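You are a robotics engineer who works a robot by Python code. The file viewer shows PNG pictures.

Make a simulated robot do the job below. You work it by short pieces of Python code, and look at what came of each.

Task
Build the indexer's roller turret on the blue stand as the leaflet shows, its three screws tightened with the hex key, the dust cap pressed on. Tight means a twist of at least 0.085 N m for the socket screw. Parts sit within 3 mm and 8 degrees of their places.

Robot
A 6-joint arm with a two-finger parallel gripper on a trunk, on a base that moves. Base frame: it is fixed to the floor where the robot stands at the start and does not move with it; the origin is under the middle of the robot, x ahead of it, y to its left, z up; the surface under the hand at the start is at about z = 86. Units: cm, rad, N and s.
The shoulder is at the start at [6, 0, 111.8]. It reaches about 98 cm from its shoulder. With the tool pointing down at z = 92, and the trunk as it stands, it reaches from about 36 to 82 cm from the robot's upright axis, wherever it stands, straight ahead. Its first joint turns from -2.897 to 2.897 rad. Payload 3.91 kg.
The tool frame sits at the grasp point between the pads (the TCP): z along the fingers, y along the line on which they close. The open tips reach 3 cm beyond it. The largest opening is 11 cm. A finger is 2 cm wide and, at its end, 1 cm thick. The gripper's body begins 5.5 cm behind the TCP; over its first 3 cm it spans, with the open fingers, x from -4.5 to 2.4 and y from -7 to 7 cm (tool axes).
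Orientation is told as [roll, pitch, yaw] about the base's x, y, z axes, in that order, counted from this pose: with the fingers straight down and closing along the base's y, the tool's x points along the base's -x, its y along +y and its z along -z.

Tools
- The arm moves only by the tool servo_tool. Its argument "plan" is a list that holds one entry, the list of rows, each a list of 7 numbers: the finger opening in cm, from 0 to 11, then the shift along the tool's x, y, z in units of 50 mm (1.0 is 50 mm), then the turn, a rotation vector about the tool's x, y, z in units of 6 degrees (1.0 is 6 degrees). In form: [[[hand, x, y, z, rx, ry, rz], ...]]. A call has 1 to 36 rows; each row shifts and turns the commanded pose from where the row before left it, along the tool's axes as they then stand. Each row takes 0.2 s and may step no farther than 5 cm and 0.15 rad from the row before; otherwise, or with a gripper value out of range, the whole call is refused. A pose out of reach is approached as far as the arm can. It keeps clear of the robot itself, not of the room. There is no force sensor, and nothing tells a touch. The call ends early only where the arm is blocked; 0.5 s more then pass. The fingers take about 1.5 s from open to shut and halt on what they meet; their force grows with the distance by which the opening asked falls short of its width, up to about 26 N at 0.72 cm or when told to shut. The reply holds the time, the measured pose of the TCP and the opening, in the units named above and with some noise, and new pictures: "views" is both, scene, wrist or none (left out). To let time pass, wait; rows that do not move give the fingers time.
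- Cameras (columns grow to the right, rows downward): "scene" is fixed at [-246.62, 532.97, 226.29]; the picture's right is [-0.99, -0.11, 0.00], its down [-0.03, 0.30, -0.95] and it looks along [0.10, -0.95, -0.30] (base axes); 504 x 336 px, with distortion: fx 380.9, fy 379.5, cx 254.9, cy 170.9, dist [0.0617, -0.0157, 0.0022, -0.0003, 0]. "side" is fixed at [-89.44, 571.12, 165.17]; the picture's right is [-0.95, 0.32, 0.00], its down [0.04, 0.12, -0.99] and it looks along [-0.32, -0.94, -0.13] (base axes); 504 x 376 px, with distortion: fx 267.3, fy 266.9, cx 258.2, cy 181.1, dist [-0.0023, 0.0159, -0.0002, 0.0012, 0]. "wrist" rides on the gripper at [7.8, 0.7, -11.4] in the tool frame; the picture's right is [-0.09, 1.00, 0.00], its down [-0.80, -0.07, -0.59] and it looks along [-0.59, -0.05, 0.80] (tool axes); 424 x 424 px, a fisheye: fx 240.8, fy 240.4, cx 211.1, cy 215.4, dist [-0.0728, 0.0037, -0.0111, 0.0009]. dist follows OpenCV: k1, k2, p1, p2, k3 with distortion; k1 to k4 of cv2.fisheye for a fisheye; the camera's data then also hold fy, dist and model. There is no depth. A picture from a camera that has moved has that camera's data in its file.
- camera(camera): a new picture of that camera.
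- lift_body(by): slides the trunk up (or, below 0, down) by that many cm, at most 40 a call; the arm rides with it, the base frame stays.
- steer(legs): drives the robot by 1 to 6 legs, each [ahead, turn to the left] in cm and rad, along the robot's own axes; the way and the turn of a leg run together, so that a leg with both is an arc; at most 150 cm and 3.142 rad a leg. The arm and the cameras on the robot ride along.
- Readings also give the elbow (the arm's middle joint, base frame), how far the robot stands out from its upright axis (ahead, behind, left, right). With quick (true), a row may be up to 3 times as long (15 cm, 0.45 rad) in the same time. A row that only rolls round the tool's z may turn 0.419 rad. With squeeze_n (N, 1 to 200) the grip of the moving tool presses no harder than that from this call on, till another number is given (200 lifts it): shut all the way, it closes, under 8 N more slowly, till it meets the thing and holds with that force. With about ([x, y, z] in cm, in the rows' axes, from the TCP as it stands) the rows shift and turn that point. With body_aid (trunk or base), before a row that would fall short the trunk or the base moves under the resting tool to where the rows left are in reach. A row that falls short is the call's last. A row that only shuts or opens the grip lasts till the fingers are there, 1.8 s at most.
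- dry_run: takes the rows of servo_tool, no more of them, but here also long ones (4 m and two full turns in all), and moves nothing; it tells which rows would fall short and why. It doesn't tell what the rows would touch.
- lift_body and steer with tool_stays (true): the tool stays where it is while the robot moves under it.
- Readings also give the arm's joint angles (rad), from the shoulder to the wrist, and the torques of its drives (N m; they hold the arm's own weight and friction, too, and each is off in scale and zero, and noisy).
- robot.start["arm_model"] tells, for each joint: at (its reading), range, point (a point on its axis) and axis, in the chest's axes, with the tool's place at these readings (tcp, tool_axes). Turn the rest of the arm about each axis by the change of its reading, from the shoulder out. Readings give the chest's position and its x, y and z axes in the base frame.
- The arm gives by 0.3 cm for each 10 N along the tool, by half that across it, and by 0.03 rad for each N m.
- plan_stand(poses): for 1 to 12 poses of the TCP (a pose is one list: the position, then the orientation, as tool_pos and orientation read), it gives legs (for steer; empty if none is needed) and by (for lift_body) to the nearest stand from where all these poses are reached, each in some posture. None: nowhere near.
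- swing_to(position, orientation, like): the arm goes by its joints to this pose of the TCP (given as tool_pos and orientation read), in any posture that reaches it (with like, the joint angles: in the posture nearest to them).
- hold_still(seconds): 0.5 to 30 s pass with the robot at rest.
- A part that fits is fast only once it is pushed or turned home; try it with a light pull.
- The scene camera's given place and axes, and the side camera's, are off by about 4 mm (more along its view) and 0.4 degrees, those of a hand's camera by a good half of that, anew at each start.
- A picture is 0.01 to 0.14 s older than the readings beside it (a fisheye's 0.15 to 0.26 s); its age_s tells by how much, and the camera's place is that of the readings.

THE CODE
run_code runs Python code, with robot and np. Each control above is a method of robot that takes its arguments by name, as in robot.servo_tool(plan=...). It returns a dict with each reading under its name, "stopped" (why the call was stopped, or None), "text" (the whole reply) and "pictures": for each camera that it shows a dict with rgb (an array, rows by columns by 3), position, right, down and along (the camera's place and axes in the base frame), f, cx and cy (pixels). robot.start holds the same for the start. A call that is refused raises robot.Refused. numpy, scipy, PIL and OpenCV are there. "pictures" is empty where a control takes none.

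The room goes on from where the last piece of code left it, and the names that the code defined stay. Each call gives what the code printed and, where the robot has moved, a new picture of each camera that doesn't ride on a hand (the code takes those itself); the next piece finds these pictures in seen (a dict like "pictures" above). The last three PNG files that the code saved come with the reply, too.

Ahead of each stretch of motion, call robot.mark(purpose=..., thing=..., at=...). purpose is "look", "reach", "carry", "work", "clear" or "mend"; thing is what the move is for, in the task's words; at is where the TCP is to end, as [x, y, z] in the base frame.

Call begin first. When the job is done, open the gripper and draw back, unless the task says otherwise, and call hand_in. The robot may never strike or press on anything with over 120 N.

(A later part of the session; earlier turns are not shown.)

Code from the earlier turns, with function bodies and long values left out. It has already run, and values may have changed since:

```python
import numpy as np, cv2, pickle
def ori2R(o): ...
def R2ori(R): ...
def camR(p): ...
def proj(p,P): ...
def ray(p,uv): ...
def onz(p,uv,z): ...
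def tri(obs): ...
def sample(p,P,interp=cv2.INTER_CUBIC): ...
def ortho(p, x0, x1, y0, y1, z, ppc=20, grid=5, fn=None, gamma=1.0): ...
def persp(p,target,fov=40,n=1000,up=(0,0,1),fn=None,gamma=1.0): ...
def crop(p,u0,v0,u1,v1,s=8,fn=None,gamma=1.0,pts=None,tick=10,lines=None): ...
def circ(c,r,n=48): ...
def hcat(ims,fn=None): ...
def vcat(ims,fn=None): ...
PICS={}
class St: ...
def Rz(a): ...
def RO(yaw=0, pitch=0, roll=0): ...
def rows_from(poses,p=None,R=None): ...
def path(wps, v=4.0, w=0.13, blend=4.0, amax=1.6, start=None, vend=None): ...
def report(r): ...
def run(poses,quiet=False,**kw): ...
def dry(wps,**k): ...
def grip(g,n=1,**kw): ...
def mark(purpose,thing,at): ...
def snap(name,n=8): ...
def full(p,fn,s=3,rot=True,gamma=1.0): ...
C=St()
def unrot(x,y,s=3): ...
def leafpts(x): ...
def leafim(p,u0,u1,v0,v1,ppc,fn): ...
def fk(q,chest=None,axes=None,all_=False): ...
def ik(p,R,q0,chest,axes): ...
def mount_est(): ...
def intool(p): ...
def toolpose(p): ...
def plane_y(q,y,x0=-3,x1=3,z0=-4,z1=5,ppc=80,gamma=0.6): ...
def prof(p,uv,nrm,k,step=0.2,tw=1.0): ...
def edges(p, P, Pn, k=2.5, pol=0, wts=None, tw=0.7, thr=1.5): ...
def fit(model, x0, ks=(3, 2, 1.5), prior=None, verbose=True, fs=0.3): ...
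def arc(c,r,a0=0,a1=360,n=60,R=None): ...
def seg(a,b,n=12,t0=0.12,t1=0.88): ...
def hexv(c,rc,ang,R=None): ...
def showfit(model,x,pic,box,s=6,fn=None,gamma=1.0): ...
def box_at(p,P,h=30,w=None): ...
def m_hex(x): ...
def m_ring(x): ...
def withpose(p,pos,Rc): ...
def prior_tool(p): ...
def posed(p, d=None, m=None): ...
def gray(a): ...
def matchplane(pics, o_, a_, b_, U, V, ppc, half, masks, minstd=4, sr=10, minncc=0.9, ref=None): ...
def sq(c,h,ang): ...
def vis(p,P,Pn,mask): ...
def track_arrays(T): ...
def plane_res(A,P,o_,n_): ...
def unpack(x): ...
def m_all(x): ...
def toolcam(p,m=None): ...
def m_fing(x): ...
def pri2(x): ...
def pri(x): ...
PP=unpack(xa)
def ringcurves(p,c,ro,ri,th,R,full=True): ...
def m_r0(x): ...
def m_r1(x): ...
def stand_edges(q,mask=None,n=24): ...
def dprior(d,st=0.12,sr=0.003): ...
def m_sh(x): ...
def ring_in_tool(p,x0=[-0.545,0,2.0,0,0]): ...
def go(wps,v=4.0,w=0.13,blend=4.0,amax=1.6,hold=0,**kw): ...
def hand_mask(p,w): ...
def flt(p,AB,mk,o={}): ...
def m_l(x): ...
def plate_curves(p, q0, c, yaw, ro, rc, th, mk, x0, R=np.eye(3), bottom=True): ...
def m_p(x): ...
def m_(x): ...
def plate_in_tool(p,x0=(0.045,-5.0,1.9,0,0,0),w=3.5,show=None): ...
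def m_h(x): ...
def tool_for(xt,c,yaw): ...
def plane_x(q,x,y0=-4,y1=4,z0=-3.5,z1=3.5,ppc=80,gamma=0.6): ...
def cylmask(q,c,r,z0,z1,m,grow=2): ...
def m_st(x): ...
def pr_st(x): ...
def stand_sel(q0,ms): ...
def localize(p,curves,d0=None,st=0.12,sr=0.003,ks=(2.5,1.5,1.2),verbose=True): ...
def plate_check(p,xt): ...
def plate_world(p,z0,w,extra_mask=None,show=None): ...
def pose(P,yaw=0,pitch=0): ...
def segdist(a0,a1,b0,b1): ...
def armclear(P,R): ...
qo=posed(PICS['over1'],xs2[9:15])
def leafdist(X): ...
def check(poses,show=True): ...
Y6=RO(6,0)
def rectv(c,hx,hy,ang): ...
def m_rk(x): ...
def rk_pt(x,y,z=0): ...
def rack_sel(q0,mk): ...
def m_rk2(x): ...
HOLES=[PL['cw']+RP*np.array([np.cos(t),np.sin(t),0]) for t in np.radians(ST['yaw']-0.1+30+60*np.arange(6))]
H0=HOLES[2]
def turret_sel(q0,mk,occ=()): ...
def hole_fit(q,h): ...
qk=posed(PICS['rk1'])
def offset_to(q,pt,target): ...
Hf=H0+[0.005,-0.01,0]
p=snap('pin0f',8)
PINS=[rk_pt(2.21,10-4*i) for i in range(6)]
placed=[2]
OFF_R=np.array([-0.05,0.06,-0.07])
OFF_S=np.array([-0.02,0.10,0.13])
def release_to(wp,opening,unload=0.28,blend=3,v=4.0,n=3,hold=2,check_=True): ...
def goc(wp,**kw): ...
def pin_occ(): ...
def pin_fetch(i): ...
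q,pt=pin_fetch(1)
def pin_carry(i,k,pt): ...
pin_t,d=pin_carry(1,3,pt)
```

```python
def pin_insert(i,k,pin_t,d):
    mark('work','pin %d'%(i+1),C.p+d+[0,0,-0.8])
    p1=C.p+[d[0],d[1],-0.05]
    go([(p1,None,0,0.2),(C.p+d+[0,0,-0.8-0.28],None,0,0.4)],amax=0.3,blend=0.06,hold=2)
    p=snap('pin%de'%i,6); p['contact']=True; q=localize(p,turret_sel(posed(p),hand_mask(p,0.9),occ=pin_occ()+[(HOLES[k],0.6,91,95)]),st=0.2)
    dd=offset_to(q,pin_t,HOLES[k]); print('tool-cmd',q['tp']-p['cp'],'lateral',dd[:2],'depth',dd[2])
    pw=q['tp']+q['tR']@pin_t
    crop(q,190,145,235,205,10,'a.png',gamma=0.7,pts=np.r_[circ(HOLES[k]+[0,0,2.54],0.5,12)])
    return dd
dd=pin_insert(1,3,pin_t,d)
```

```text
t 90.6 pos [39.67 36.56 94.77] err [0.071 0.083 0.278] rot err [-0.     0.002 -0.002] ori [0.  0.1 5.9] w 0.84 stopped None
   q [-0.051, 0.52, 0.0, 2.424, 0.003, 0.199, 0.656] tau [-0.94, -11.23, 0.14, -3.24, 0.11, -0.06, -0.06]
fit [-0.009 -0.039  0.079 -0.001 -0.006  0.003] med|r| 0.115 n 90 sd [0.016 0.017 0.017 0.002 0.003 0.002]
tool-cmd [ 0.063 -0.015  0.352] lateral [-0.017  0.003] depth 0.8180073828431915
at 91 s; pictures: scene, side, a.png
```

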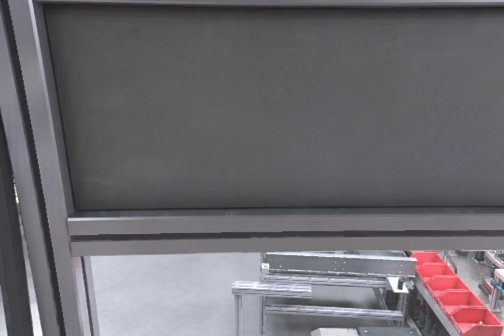

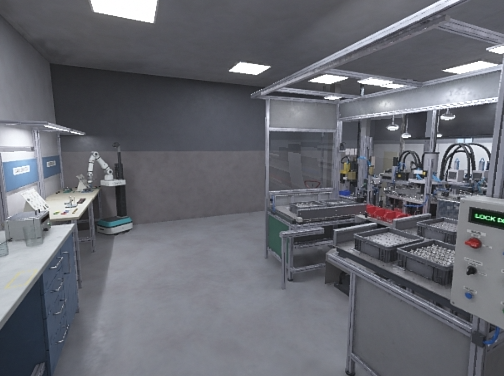

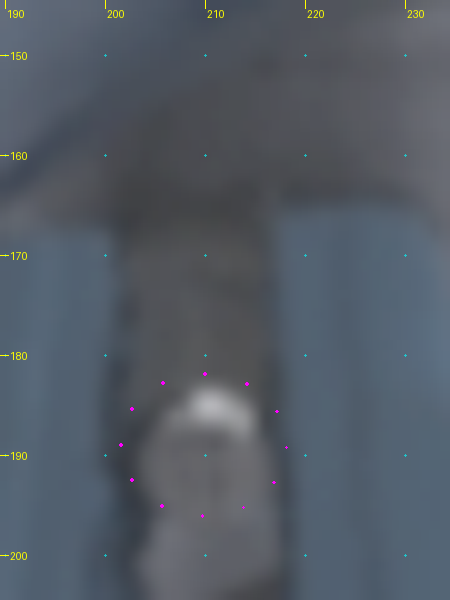

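```python
placed.append(3); OFF_R=np.array([-0.04,0.0,-0.04]); OFF_S=np.array([0.02,0.05,0.1])
q,pt=pin_fetch(2)
assert abs(pt[1])<0.25 and abs(pt[0])<0.4
pin_t,d=pin_carry(2,1,pt)
```

```text
{'fore': 5.62, 'wrist': 7.33, 'body': 4.86, 'cam': 6.62, 'fing': 9.57, 'wall': 43.84, 'limit': 0.14, 'reach': -0.0}
t 95.3 pos [78.04 31.79 91.34] err [0.076 0.081 0.04 ] rot err [ 0.     0.    -0.002] ori [0.  0.  5.9] w 2.26 stopped None
   q [0.422, 1.045, 0.0, 1.29, 0.0, 0.806, 0.187] tau [-1.0, -22.53, 0.6, -8.43, 0.01, 0.14, -0.06]
fit [ 0.068 -0.101 -0.022 -0.    -0.     0.001] med|r| 0.048 n 50 sd [0.019 0.031 0.015 0.003 0.002 0.002]
tool-cmd [ 0.148 -0.058 -0.019] pin base in tool [0.085 0.069 3.83 ]
t 96.1 pos [78.09 31.8  91.37] err [0.126 0.091 0.07 ] rot err [-0.     0.002 -0.002] ori [0.  0.1 5.9] w 0.86 stopped None
   q [0.422, 1.044, 0.0, 1.293, 0.0, 0.805, 0.187] tau [-1.09, -22.14, 0.21, -8.81, 0.02, 0.2, 0.02]
fit [-0.023 -0.078 -0.095 -0.    -0.001  0.002] med|r| 0.055 n 51 sd [0.021 0.031 0.016 0.003 0.003 0.002]
pin base in tool [-0.019  0.054  3.795]
{'fore': 6.21, 'wrist': 8.94, 'body': 6.33, 'cam': 6.68, 'fing': 13.62, 'wall': 43.91, 'limit': 0.41, 'reach': -0.0}
t 100.0 pos [43.9 45.4 95.9] err [0.19  0.136 0.025] rot err [-0.     0.002 -0.002] ori [0.  0.1 5.9] w 0.86 stopped None
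   q [-0.131, 0.593, 0.0, 2.15, 0.002, 0.398, 0.738] tau [-0.36, -15.6, 0.27, -5.61, -0.03, 0.29, -0.05]
fit [-0.018 -0.006  0.025 -0.002 -0.002 -0.001] med|r| 0.116 n 162 sd [0.013 0.013 0.013 0.002 0.001 0.001]
pin_t [ 0.033 -0.025  4.635] tool-cmd [0.07  0.036 0.038] to go [-0.057  0.021 -0.339]
at 100 s; pictures: scene, side, a.png
```

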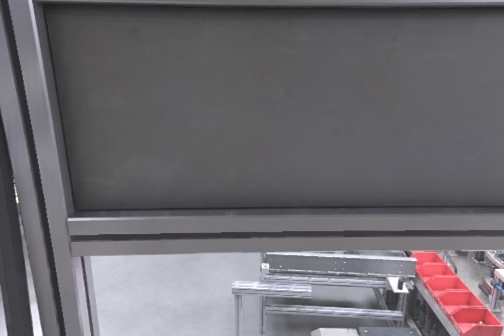

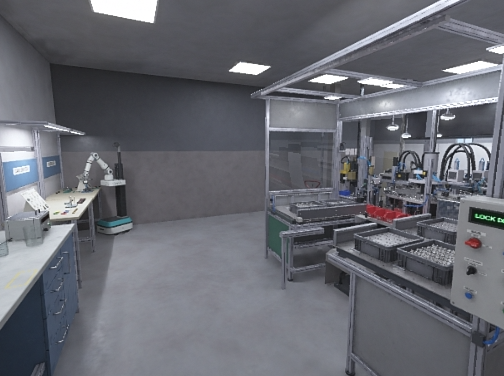

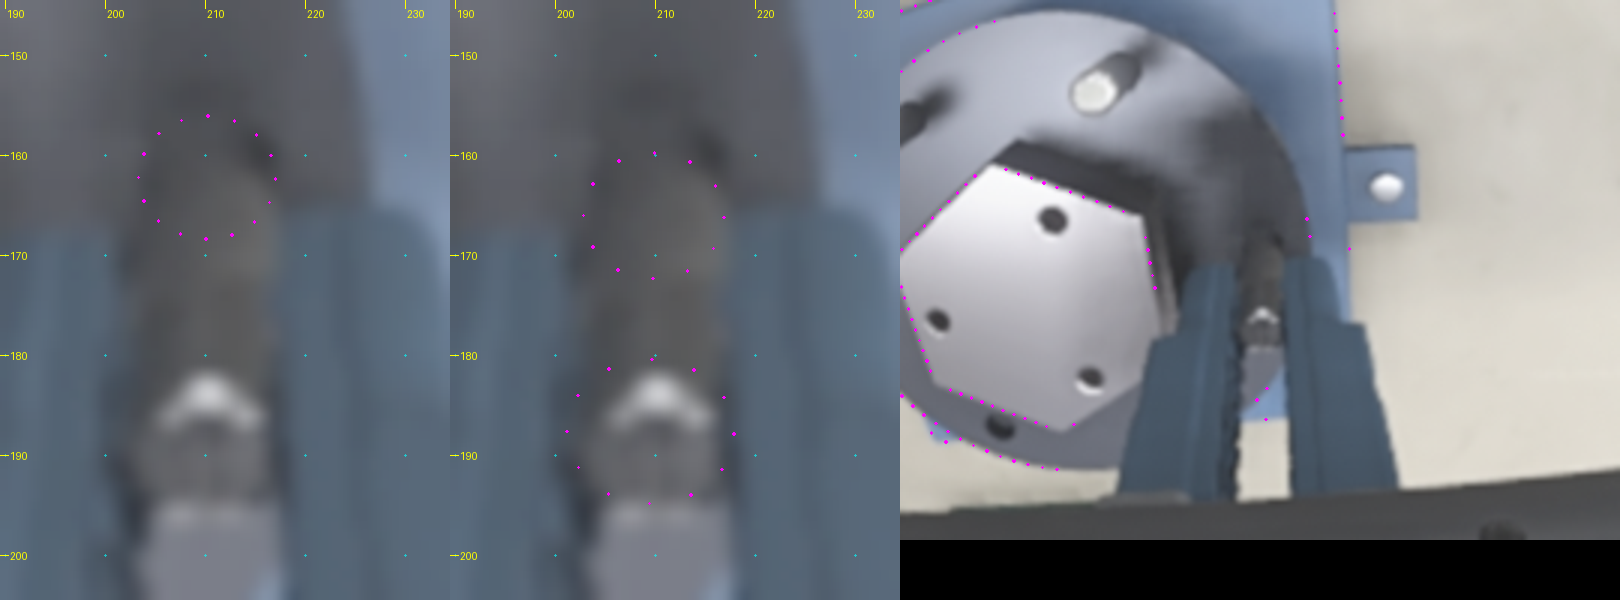

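```python
pin_t[0]=-0.01; d[0]-=0.043
dd=pin_insert(2,1,pin_t,d)
```

```text
t 101.5 pos [43.74 45.42 94.78] err [0.13  0.135 0.323] rot err [ 0.     0.    -0.002] ori [0.  0.  5.9] w 0.86 stopped None
   q [-0.134, 0.621, 0.0, 2.149, 0.002, 0.372, 0.74] tau [-0.62, -13.67, 0.36, -4.83, 0.03, -0.12, -0.01]
fit [-0.048 -0.099  0.031 -0.002 -0.001 -0.002] med|r| 0.115 n 155 sd [0.012 0.011 0.013 0.001 0.001 0.001]
tool-cmd [0.082 0.042 0.332] lateral [-0.015 -0.012] depth 0.7866335350016413
at 102 s; pictures: scene, side, a.png
```

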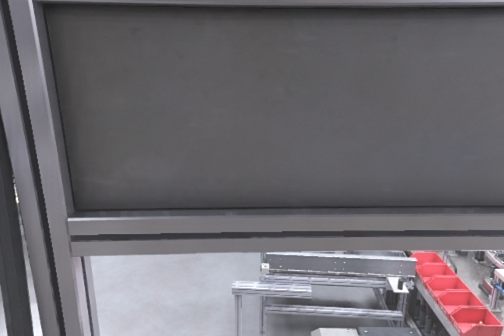

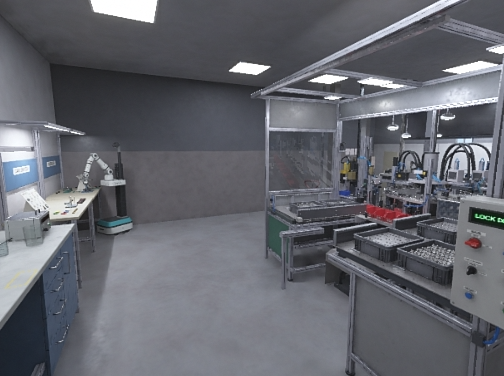

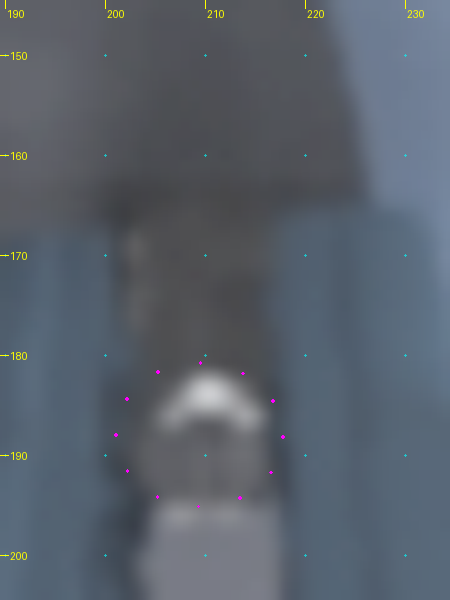

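```python
import inspect
def pin_carry(i,k,pt):
    grip(0)
    p=snap('pin%db'%i,6); q=localize(p,rack_sel(posed(p),hand_mask(p,1.0))); PP['pin%db'%i]=q; pt2=q['tR'].T@(PINS[i]-q['tp']); print('pin base in tool',pt2)
    pin_t=np.array([pt2[0]+0.015,-0.025,pt2[2]+0.84])
    T=HOLES[k]+[0,0,0.4]-Y6@pin_t-OFF_S
    mark('carry','pin %d'%(i+1),T-[0,0,1.2])
    wp=[(C.p+[0,0,2],Y6,0,1.5)]
    wp+=[(C.p+[-0.3,1.5,5.5],Y6,0),([74,39.5,98.5],Y6,0)]
    if HOLES[k][1]<38: wp+=[([56,39,100],Y6,0)]
    wp+=[(T*[1,1,0]+[0.5,0,100],Y6,0),(T,Y6,0,1.5)]
    goc(wp,blend=3,hold=2)
    p2=snap('pin%dc'%i,8); q2=localize(p2,turret_sel(posed(p2),hand_mask(p2,0.9),occ=pin_occ()+[(HOLES[k],0.6,91,95)]))
    d=offset_to(q2,pin_t,HOLES[k]); print('pin_t',pin_t,'tool-cmd',q2['tp']-p2['cp'],'to go',d)
    pw=q2['tp']+q2['tR']@pin_t
    hcat([crop(q2,190,145,235,205,10,gamma=0.7,pts=np.r_[circ(HOLES[k],0.5,16)]),crop(q2,190,145,235,205,10,gamma=0.7,pts=np.r_[circ(pw+[0,0,.22],0.5,12),circ(pw+[0,0,3.34],0.5,12)]),crop(q2,90,80,330,260,3,gamma=0.8,pts=np.concatenate([c[0] for c in q2['curves']]),tick=0)],'a.png')
    return pin_t,d
placed.append(1); OFF_R=np.array([0.0,-0.04,-0.04]); OFF_S=np.array([0.07,0.0,0.06])
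q,pt=pin_fetch(3)
assert abs(pt[1])<0.25 and abs(pt[0])<0.4
pin_t,d=pin_carry(3,4,pt)
```

```text
{'fore': 5.74, 'wrist': 7.31, 'body': 4.79, 'cam': 5.28, 'fing': 10.44, 'wall': 41.71, 'limit': 0.41, 'reach': -0.0}
t 106.2 pos [78.15 27.82 91.47] err [0.072 0.068 0.17 ] rot err [ 0.     0.    -0.002] ori [0.  0.  5.9] w 2.26 stopped None
   q [0.482, 1.025, 0.0, 1.339, 0.0, 0.778, 0.127] tau [-0.78, -22.51, 0.31, -8.14, 0.01, 0.18, -0.06]
fit [ 0.016 -0.053 -0.138 -0.    -0.     0.001] med|r| 0.049 n 49 sd [0.02  0.03  0.014 0.003 0.003 0.002]
tool-cmd [ 0.056 -0.044 -0.104] pin base in tool [-0.041  0.001  3.746]
t 107.0 pos [78.19 27.9  91.38] err [0.112 0.148 0.08 ] rot err [ 0.     0.    -0.002] ori [0.  0.  5.9] w 0.87 stopped None
   q [0.482, 1.025, 0.0, 1.337, 0.0, 0.78, 0.127] tau [-0.97, -21.59, 0.47, -8.22, -0.04, 0.25, -0.1]
fit [ 0.021 -0.04  -0.048 -0.001 -0.001  0.001] med|r| 0.052 n 51 sd [0.021 0.031 0.015 0.003 0.003 0.002]
pin base in tool [-0.014 -0.019  3.837]
{'fore': 6.35, 'wrist': 6.81, 'body': 3.19, 'cam': 5.36, 'fing': 7.61, 'wall': 41.76, 'limit': 0.21, 'reach': -0.0}
t 110.9 pos [45.08 34.34 96.05] err [0.272 0.131 0.093] rot err [ 0.     0.    -0.002] ori [0.  0.  5.9] w 0.87 stopped None
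   q [0.091, 0.511, 0.0, 2.349, 0.002, 0.281, 0.517] tau [-0.68, -13.71, 0.31, -4.21, 0.11, 0.29, -0.07]
fit [-0.029  0.015  0.086 -0.    -0.005 -0.001] med|r| 0.18 n 156 sd [0.015 0.012 0.014 0.001 0.002 0.001]
pin_t [ 0.001 -0.025  4.677] tool-cmd [0.081 0.075 0.107] to go [-0.04  -0.077 -0.447]
at 111 s; pictures: scene, side, a.png
```

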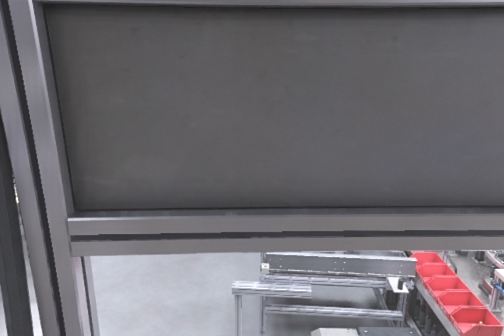

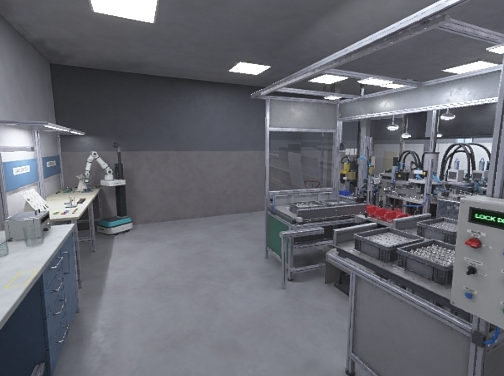

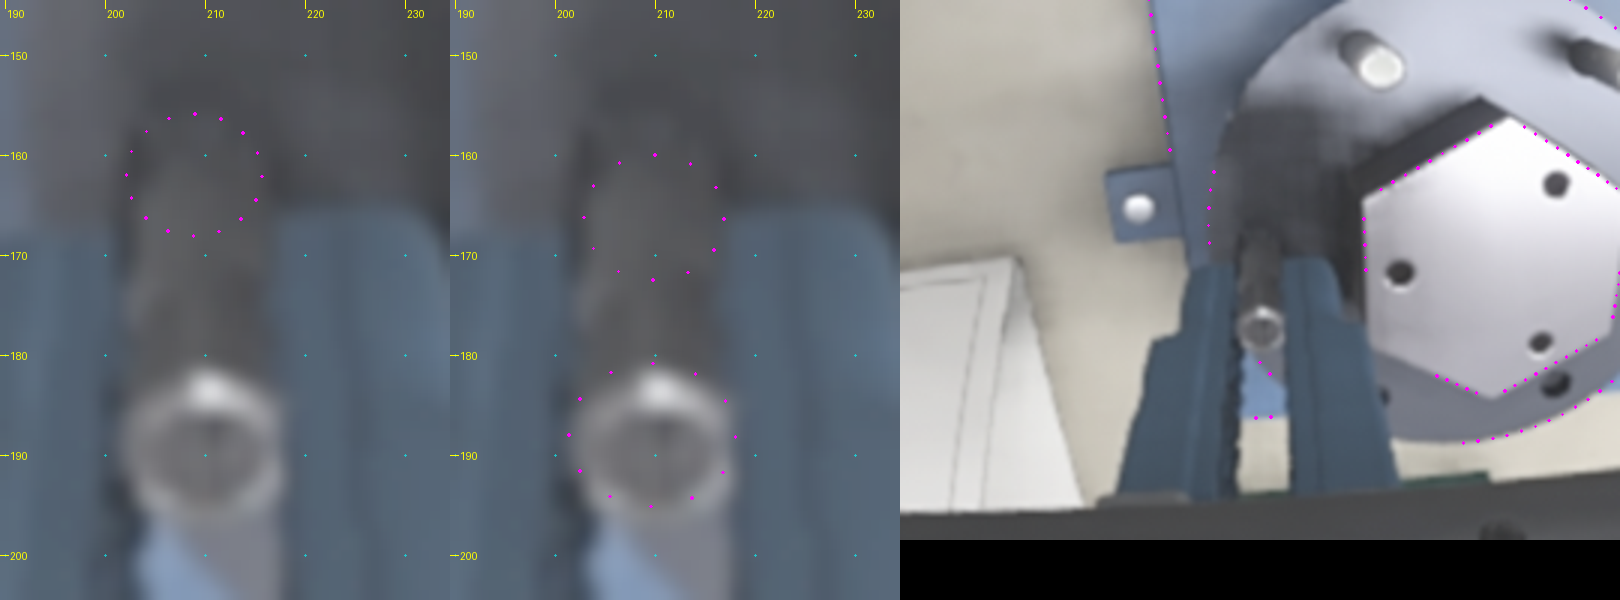

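```python
dd=pin_insert(3,4,pin_t,d)
assert dd[2]>0.7 and np.abs(dd[:2]).max()<0.08
import shutil; shutil.copy('a.png','b.png')
placed.append(4); OFF_R=np.array([0.05,-0.04,-0.04]); OFF_S=np.array([0.08,0.05,0.05])
q,pt=pin_fetch(4)
assert abs(pt[1])<0.25 and abs(pt[0])<0.4
pin_t,d=pin_carry(4,0,pt)
```

```text
t 112.4 pos [44.83 34.3  94.81] err [0.062 0.168 0.379] rot err [ 0.     0.    -0.002] ori [0.  0.  5.9] w 0.87 stopped None
   q [0.093, 0.546, 0.0, 2.349, 0.003, 0.246, 0.513] tau [-0.88, -10.75, 0.49, -3.03, 0.09, -0.06, -0.07]
fit [-0.097 -0.059  0.007  0.001 -0.007 -0.001] med|r| 0.148 n 143 sd [0.013 0.011 0.014 0.002 0.002 0.001]
tool-cmd [0.038 0.028 0.416] lateral [0.035 0.044] depth 0.7710202850250454
{'fore': 5.79, 'wrist': 7.38, 'body': 3.43, 'cam': 4.73, 'fing': 6.58, 'wall': 39.32, 'limit': 0.21, 'reach': -0.0}
t 117.3 pos [78.33 23.87 91.37] err [0.149 0.115 0.07 ] rot err [ 0.     0.    -0.002] ori [0.  0.  5.9] w 2.27 stopped None
   q [0.541, 1.011, 0.0, 1.37, 0.002, 0.763, 0.066] tau [-1.13, -22.01, -0.21, -8.39, 0.04, 0.2, -0.07]
fit [ 0.033 -0.036 -0.012 -0.    -0.001  0.   ] med|r| 0.069 n 48 sd [0.029 0.028 0.033 0.003 0.003 0.002]
tool-cmd [ 0.088 -0.014  0.027] pin base in tool [-0.053 -0.031  3.877]
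t 118.1 pos [78.34 23.88 91.34] err [0.159 0.125 0.04 ] rot err [ 0.     0.    -0.002] ori [0.  0.  5.9] w 0.87 stopped None
   q [0.541, 1.011, 0.0, 1.368, 0.002, 0.763, 0.066] tau [-0.92, -22.4, 0.23, -8.3, -0.02, 0.2, -0.06]
fit [ 0.07  -0.017 -0.083 -0.    -0.001 -0.   ] med|r| 0.077 n 48 sd [0.028 0.028 0.033 0.003 0.003 0.002]
pin base in tool [-0.007 -0.05   3.791]
{'fore': 6.4, 'wrist': 8.82, 'body': 6.2, 'cam': 4.43, 'fing': 13.19, 'wall': 39.32, 'limit': 0.47, 'reach': -0.0}
t 122.2 pos [48.79 43.15 96.  ] err [0.063 0.153 0.079] rot err [ 0.     0.    -0.002] ori [0.  0.  5.9] w 0.87 stopped None
   q [-0.017, 0.616, 0.0, 2.091, 0.002, 0.435, 0.625] tau [-1.46, -15.43, 0.67, -5.3, 0.0, 0.13, -0.12]
fit [ 0.047  0.014  0.126  0.002 -0.001 -0.001] med|r| 0.147 n 212 sd [0.01  0.012 0.011 0.001 0.001 0.001]
pin_t [ 0.008 -0.025  4.631] tool-cmd [0.076 0.058 0.133] to go [-0.005 -0.016 -0.483]
at 122 s; pictures: scene, side, b.png, a.png
```

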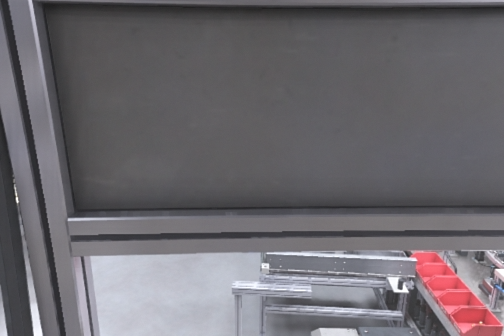

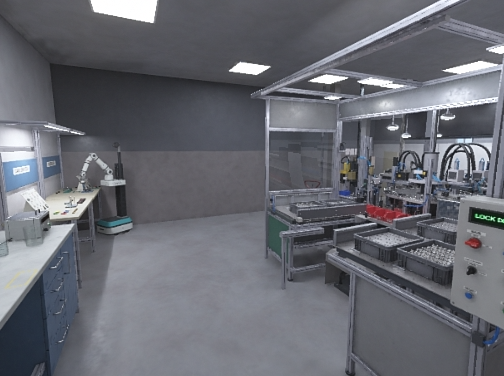

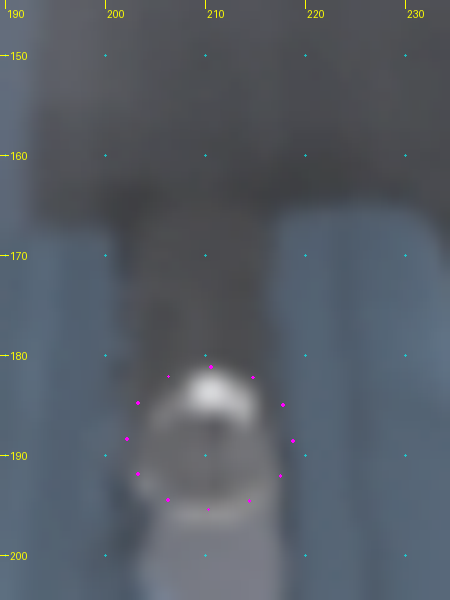

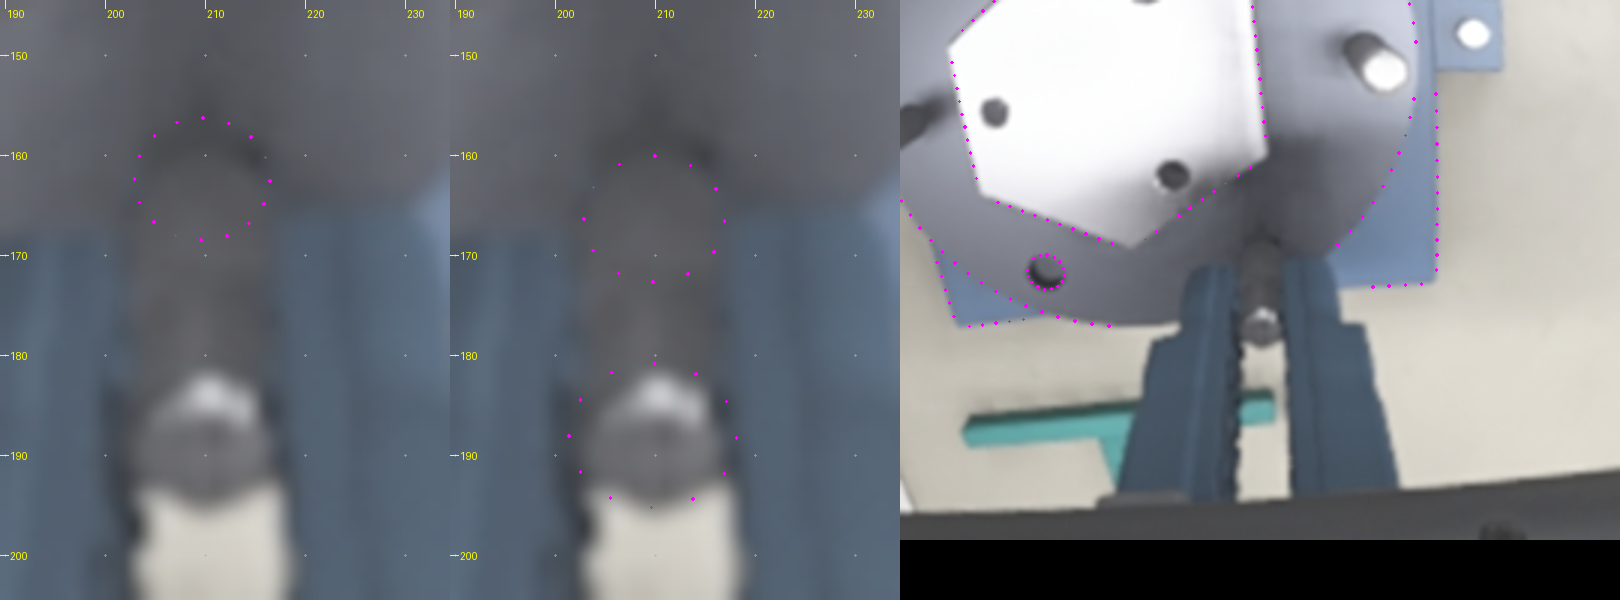

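```python
dd=pin_insert(4,0,pin_t,d)
assert dd[2]>0.7 and np.abs(dd[:2]).max()<0.08
shutil.copy('a.png','b.png')
placed.append(0); OFF_R=np.array([0.08,-0.02,-0.04]); OFF_S=np.array([0.08,0.05,0.1])
q,pt=pin_fetch(5)
assert abs(pt[1])<0.25 and abs(pt[0])<0.4
full(PICS['pin5a'],'c.png')
pin_t,d=pin_carry(5,5,pt)
```

```text
t 123.7 pos [48.87 43.03 94.88] err [0.147 0.05  0.522] rot err [ 0.     0.    -0.002] ori [0.  0.  5.9] w 0.87 stopped None
   q [-0.016, 0.646, 0.0, 2.086, 0.002, 0.41, 0.623] tau [-0.94, -13.13, 0.48, -4.65, -0.02, -0.13, 0.01]
fit [-0.065  0.058  0.001  0.001 -0.001  0.   ] med|r| 0.142 n 200 sd [0.008 0.009 0.011 0.001 0.001 0.001]
tool-cmd [0.058 0.083 0.452] lateral [ 0.019 -0.018] depth 0.7613349080257308
{'fore': 5.79, 'wrist': 7.33, 'body': 4.74, 'cam': 4.18, 'fing': 10.35, 'wall': 35.31, 'limit': 0.47, 'reach': -0.0}
t 128.4 pos [78.35 19.85 91.31] err [0.045 0.112 0.01 ] rot err [ 0.     0.    -0.002] ori [0.  0.  5.9] w 2.24 stopped None
   q [0.604, 1.002, 0.0, 1.391, 0.002, 0.749, 0.003] tau [-0.91, -22.14, 0.24, -7.92, 0.07, 0.14, -0.01]
fit [-0.011 -0.007 -0.006  0.     0.     0.001] med|r| 0.049 n 33 sd [0.065 0.018 0.103 0.003 0.003 0.002]
tool-cmd [0.031 0.032 0.021] pin base in tool [-0.141 -0.068  3.872]
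t 129.2 pos [78.36 19.86 91.28] err [ 0.055  0.122 -0.02 ] rot err [ 0.     0.    -0.002] ori [0.  0.  5.9] w 0.85 stopped None
   q [0.604, 1.002, 0.0, 1.389, 0.0, 0.749, 0.003] tau [-0.76, -21.61, 0.79, -8.21, 0.13, 0.17, 0.01]
fit [-0.007 -0.031 -0.001  0.001  0.     0.001] med|r| 0.047 n 34 sd [0.065 0.018 0.103 0.003 0.003 0.002]
pin base in tool [-0.132 -0.049  3.864]
{'fore': 6.41, 'wrist': 6.84, 'body': 3.71, 'cam': 3.83, 'fing': 9.48, 'wall': 35.31, 'limit': 0.37, 'reach': -0.0}
t 133.3 pos [49.26 37.53 96.03] err [0.067 0.097 0.086] rot err [ 0.     0.    -0.002] ori [0.  0.  5.9] w 0.85 stopped None
   q [0.089, 0.578, 0.0, 2.187, 0.002, 0.377, 0.518] tau [-1.04, -15.08, 0.17, -5.6, 0.07, 0.24, -0.16]
fit [ 0.013  0.081  0.041  0.001 -0.001  0.   ] med|r| 0.136 n 188 sd [0.01  0.01  0.011 0.001 0.001 0.001]
pin_t [-0.117 -0.025  4.704] tool-cmd [0.071 0.088 0.057] to go [ 0.003 -0.042 -0.357]
at 133 s; pictures: scene, side, b.png, c.png, a.png
```

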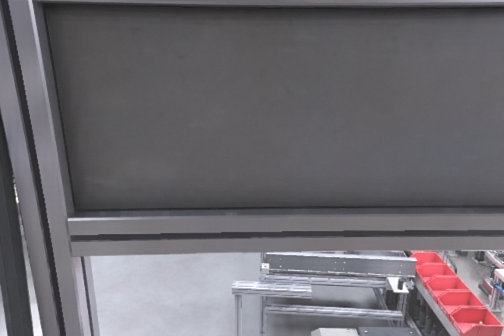

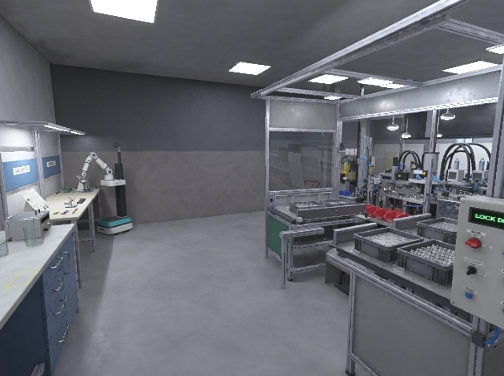

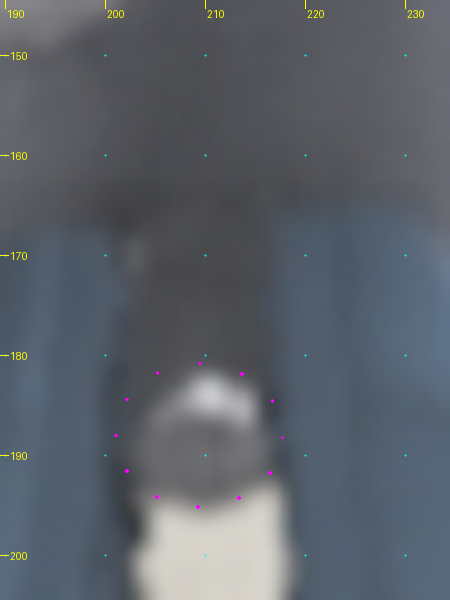

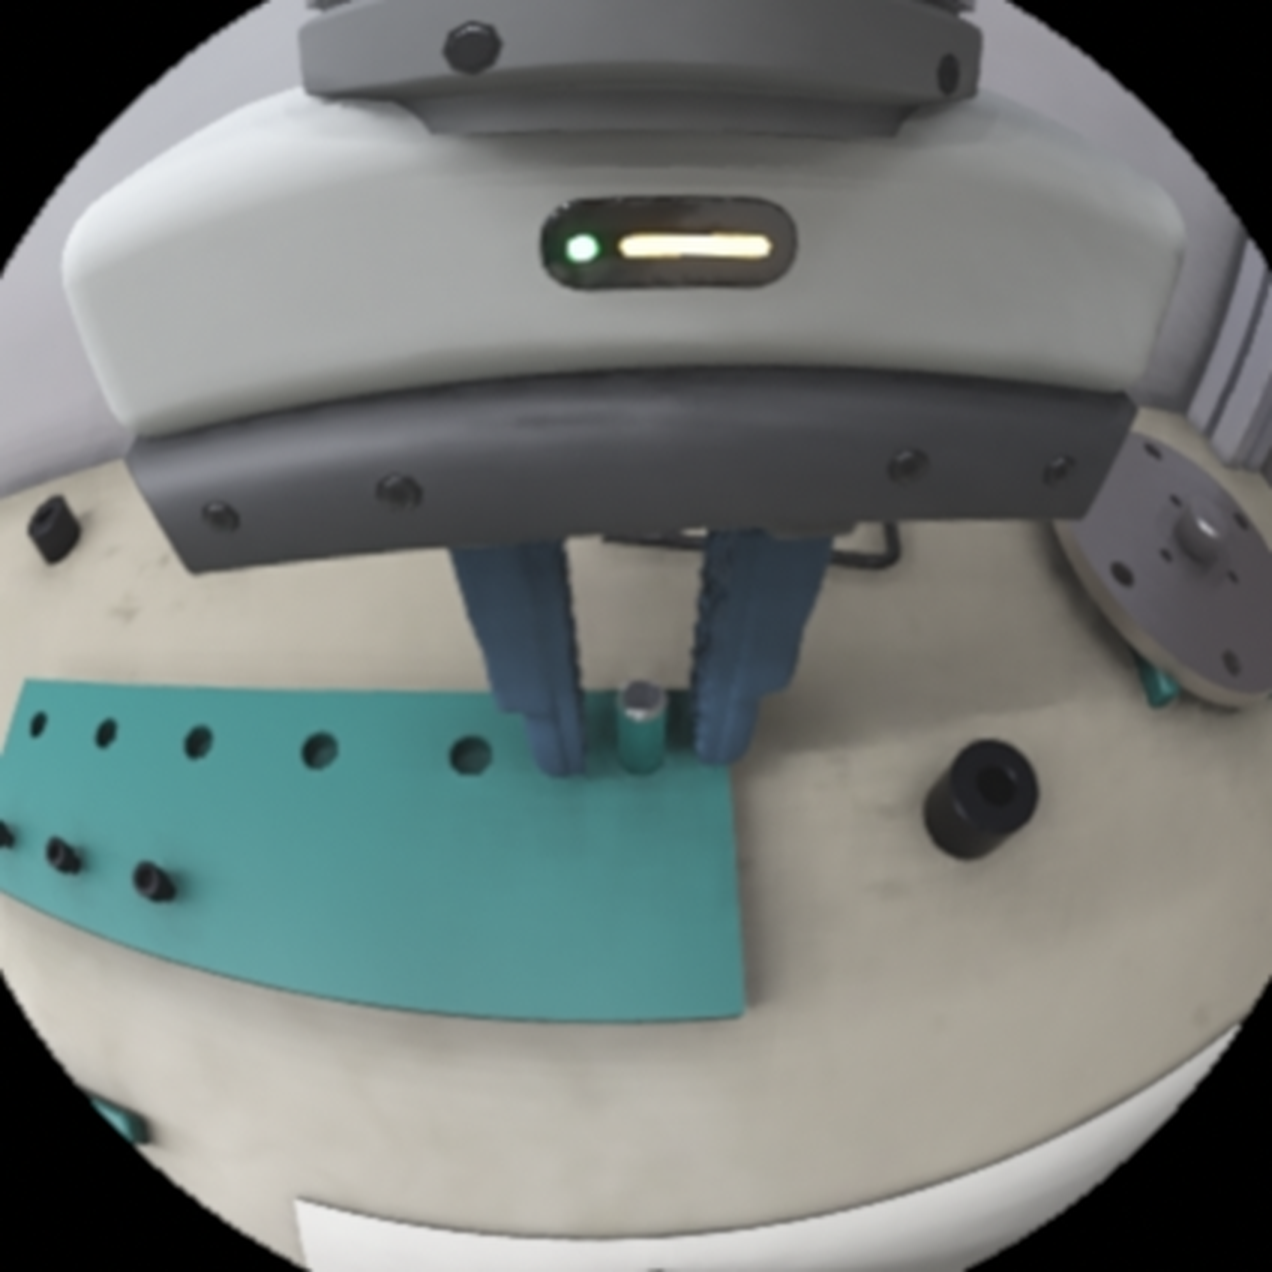

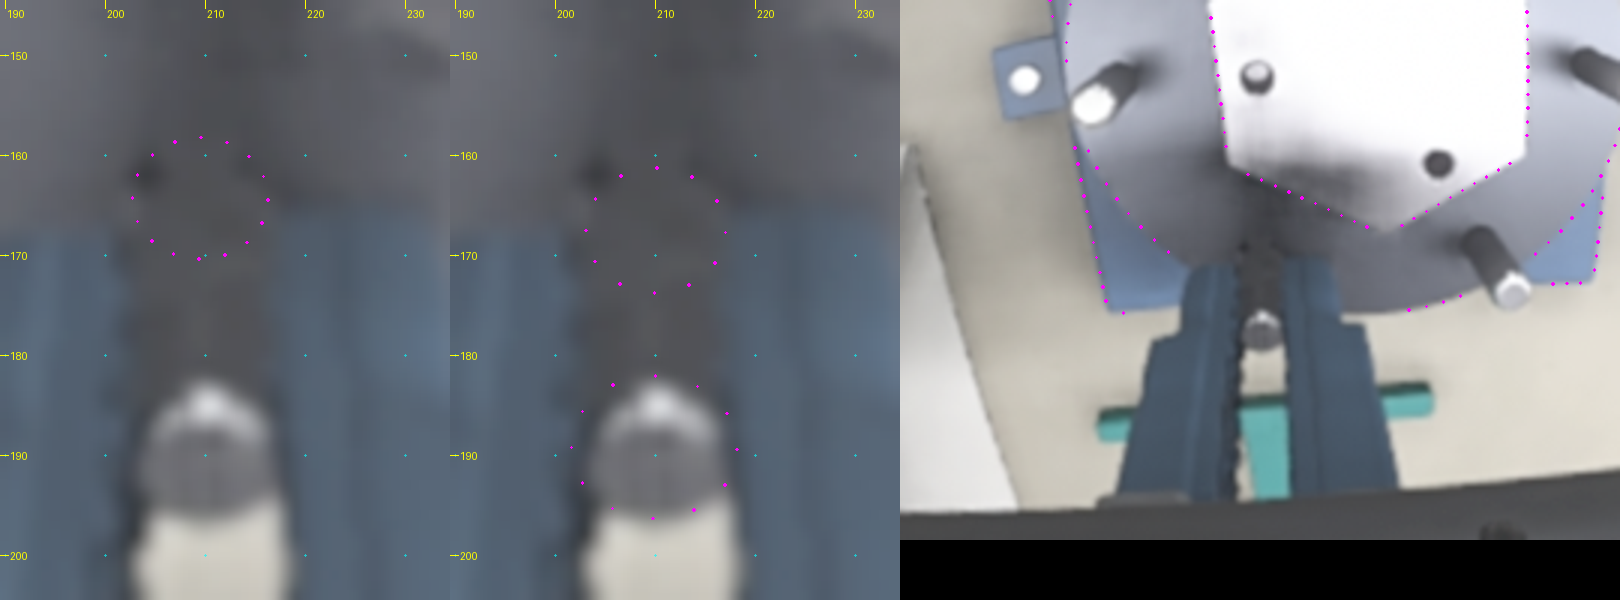

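```python
dd=pin_insert(5,5,pin_t,d); placed.append(5)
def cyl_curves(q,c,r,z0,z1,mk=None,q0=None,c0=None,n=16):
    # silhouette of an upright cylinder: far arc of the top, near arc of the bottom, two sides
    q0=q0 or q; c0=c if c0 is None else c0
    v=np.array(c0[:2])-q0['position'][:2]; D=np.linalg.norm(v); az=np.degrees(np.arctan2(v[1],v[0])); 
    out=[arc([c[0],c[1],z1],r,az-85,az+85,n),arc([c[0],c[1],z0],r,az+110,az+250,n)]
    if D>4:
        for s_ in (-1,1):
            t=np.radians(az+s_*(90+np.degrees(np.arcsin(1.3/D)))); P_=np.array([c[0]+r*np.cos(t),c[1]+r*np.sin(t),0]); out.append(seg(P_+[0,0,z0],P_+[0,0,z1],6))
    return out
def cyl_model(views,x0):
    sel=[[vis(q,A,B,mk) for A,B in cyl_curves(q,x0,x0[2],x0[3],x0[4])] for q,mk in views]
    def m(x):
        out=[]
        for (q,mk),s_ in zip(views,sel):
            out+=[(q,A[ok],B[ok],dict(thr=4)) for (A,B),ok in zip(cyl_curves(q,x,x[2],x[3],x[4],c0=x0),s_) if ok.any()]
        return out
    return m
V5=[(PP['pin5b'],hand_mask(PICS['pin5b'],1)),(PP['pin4b'],hand_mask(PICS['pin4b'],1)),(qk,hand_mask(PICS['rk1'],2.4))]
x0=[76.9,12.2,1.3,86.3,88.3]; m=cyl_model(V5,x0); xr=fit(m,x0,ks=(4,2,1.2))
hcat([showfit(m,xr,q_,box_at(q_,[xr[0],xr[1],87.3],25),8,gamma=0.6) for q_,_ in V5],'b.png')
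ROL={'c':xr[:2]}
VS=[(posed(PICS[n]),hand_mask(PICS[n],11)) for n in ['s0','ring1','ring3']]
for nm_,c in [('e',[40.8,-8.3]),('f',[37.5,-14.7])]:
    x0=[*c,1.3,86.3,88.3]; m=cyl_model(VS,x0); x=fit(m,x0,ks=(4,2,1.2),prior=lambda x:[(x[3]-86.3)*5]); ROL[nm_]=x[:2]
VS=[(qk,hand_mask(PICS['rk1'],2.4)),(qo,hand_mask(PICS['over1'],11))]
for nm_,c in [('a',[86.9,45.4]),('b',[87.1,35.4])]:
    x0=[*c,1.3,86.3,88.3]; m=cyl_model(VS,x0); x=fit(m,x0,ks=(4,2,1.2),prior=lambda x:[(x[3]-86.3)*5]); ROL[nm_]=x[:2]
```

```text
t 134.8 pos [49.37 37.58 94.69] err [0.174 0.189 0.184] rot err [ 0.001 -0.002 -0.003] ori [ 0.1 -0.1  5.8] w 0.85 stopped None
   q [0.089, 0.606, 0.0, 2.187, -0.005, 0.346, 0.524] tau [-1.95, -13.37, 0.32, -3.58, 0.18, 0.36, -0.02]
fit [-0.12  -0.028  0.048  0.001 -0.003 -0.   ] med|r| 0.146 n 180 sd [0.008 0.01  0.01  0.001 0.001 0.001]
tool-cmd [0.09  0.08  0.268] lateral [-0.045  0.001] depth 0.8689168424498348
fit [77.199 11.178  1.261 86.091 87.998] med|r| 0.182 n 132 sd [0.019 0.035 0.01  0.048 0.05 ]
fit [40.815 -8.4    1.259 86.215 88.144] med|r| 0.178 n 133 sd [0.01  0.013 0.008 0.027 0.02 ]
fit [ 37.483 -14.828   1.258  86.204  88.142] med|r| 0.121 n 105 sd [0.008 0.017 0.008 0.023 0.026]
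fit [86.945 45.605  1.15  86.534 88.429] med|r| 0.076 n 43 sd [0.059 0.022 0.024 0.054 0.088]
fit [87.203 35.331  1.185 86.436 88.408] med|r| 0.082 n 74 sd [0.061 0.011 0.014 0.072 0.089]
at 135 s; pictures: scene, side, a.png, b.png
```

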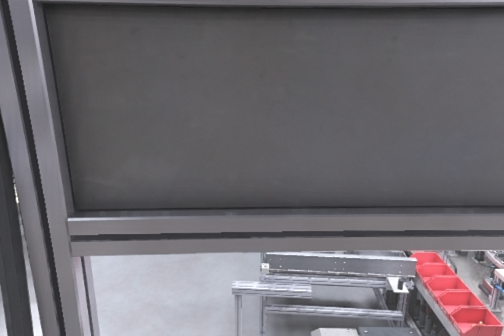

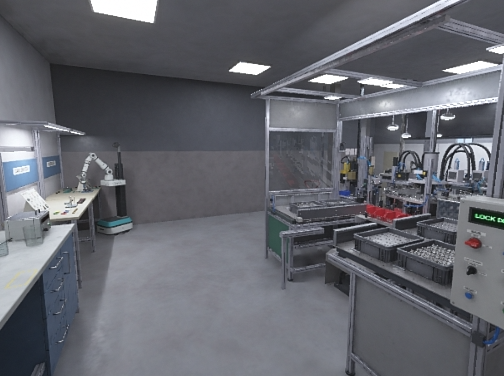

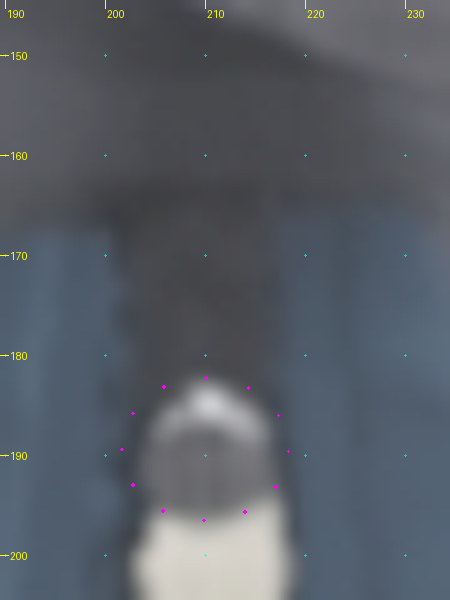

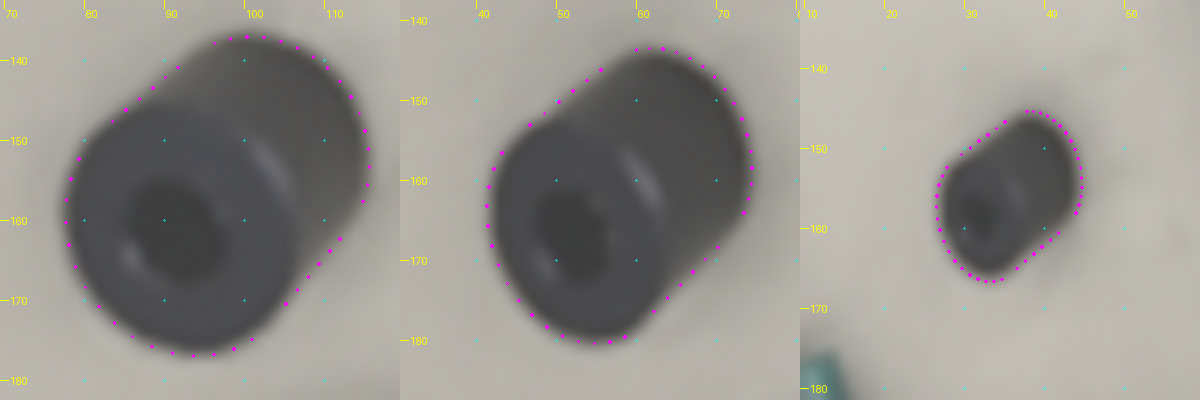

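```python
ZT=86.25; RR=1.26; RHH=1.9
ROL['a']=np.array([87.05,45.62]); ROL['b']=np.array([87.3,35.33]); ROL['c']=np.array([77.15,11.3])
def roller_in_tool(p,R,c0,w,zsd=0.08,show=None):
    # top centre of an upright roller in the tool frame (R: tool orientation when it stood upright)
    tc=toolcam(p); q=withpose(tc,R@tc['position'],camR(tc)@R.T); mk=hand_mask(p,w+0.25); c0=R@np.array(c0,float)
    def curves(x):
        out=cyl_curves(q,x,RR,x[2]-RHH,x[2],c0=c0,n=24)[:2]; return out
    sel=[vis(q,A,B,mk) for A,B in curves(c0)]
    def m(x):
        out=[(q,A[ok],B[ok],dict(thr=2)) for (A,B),ok in zip(curves(x),sel) if ok.any()]
        return out+[(q,*arc(x[:3],0.57,0,360,16),dict(thr=1.0))]
    x=fit(m,c0,ks=(4,2,1.2),prior=lambda x:[0.3*(x[2]-c0[2])/zsd])
    im=crop(q,175,140,245,220,7,pts=np.concatenate([m_[1] for m_ in m(x)]),gamma=0.55)
    if show: im.save(show)
    return R.T@x,im
def roller_grasp_pose(c,R): return np.array([c[0],c[1],ZT+RHH-0.6])-R@[0,0,2.2]
Ra=RO(25,12); G=roller_grasp_pose(ROL['a'],Ra)-[0.05,0.03,-0.05]
mark('reach','roller 1',G)
release_to([(C.p*[1,1,0]+[0,0,99],Y6,2.2,2.5),([62,42,99],RO(14,4),4.0),(G+[0,0,5],Ra,4.0),(G,Ra,4.0,1.5)],2.2)
p=snap('ra_a',6); q=posed(p); c0=q['tR'].T@(np.r_[ROL['a'],ZT+RHH]-q['tp']); print(c0)
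rt,im=roller_in_tool(p,q['tR'],c0,4.0,show='a.png'); print(rt)
```

```text
{'fore': 5.01, 'wrist': 7.84, 'body': 3.65, 'cam': 10.5, 'fing': 7.95, 'wall': 48.64, 'limit': 0.37, 'reach': -0.0}
t 139.7 pos [86.75 45.55 89.96] err [0.165 0.153 0.208] rot err [-0.001  0.002 -0.001] ori [  0.  -11.9  24.9] w 4.0 stopped None
   q [0.286, 1.339, 0.0, 0.71, 0.003, 0.885, -0.012] tau [-0.82, -24.56, 0.45, -11.33, 0.03, 0.06, -0.1]
[-0.075 -0.031  1.737]
fit [ 0.463  0.066 -1.68 ] med|r| 0.455 n 26 sd [0.049 0.021 0.071]
[-0.09  -0.136  1.737]
at 140 s; pictures: scene, side, a.png
```

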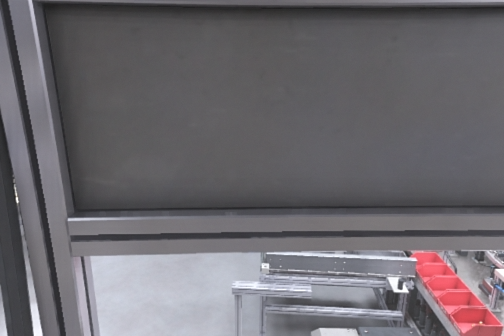

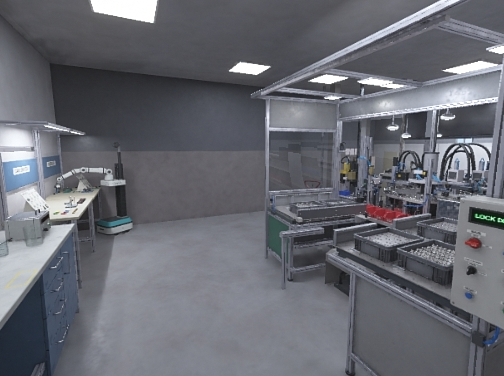

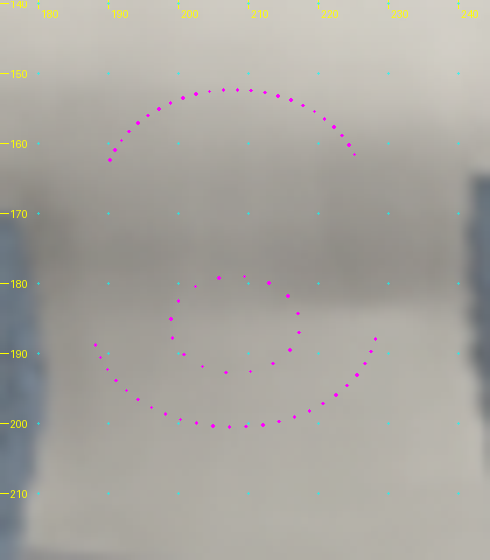

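```python
full(p,'a.png'); print(ROL)
hcat([ortho(qq,80,94,30,52,86.25,ppc=24,grid=2) for qq in (PP['pin5b'],PP['pin3b'],q)],'b.png')
```

```text
{'c': array([77.15, 11.3 ]), 'e': array([40.815, -8.4  ]), 'f': array([ 37.483, -14.828]), 'a': array([87.05, 45.62]), 'b': array([87.3 , 35.33])}
at 140 s; pictures: a.png, b.png
```

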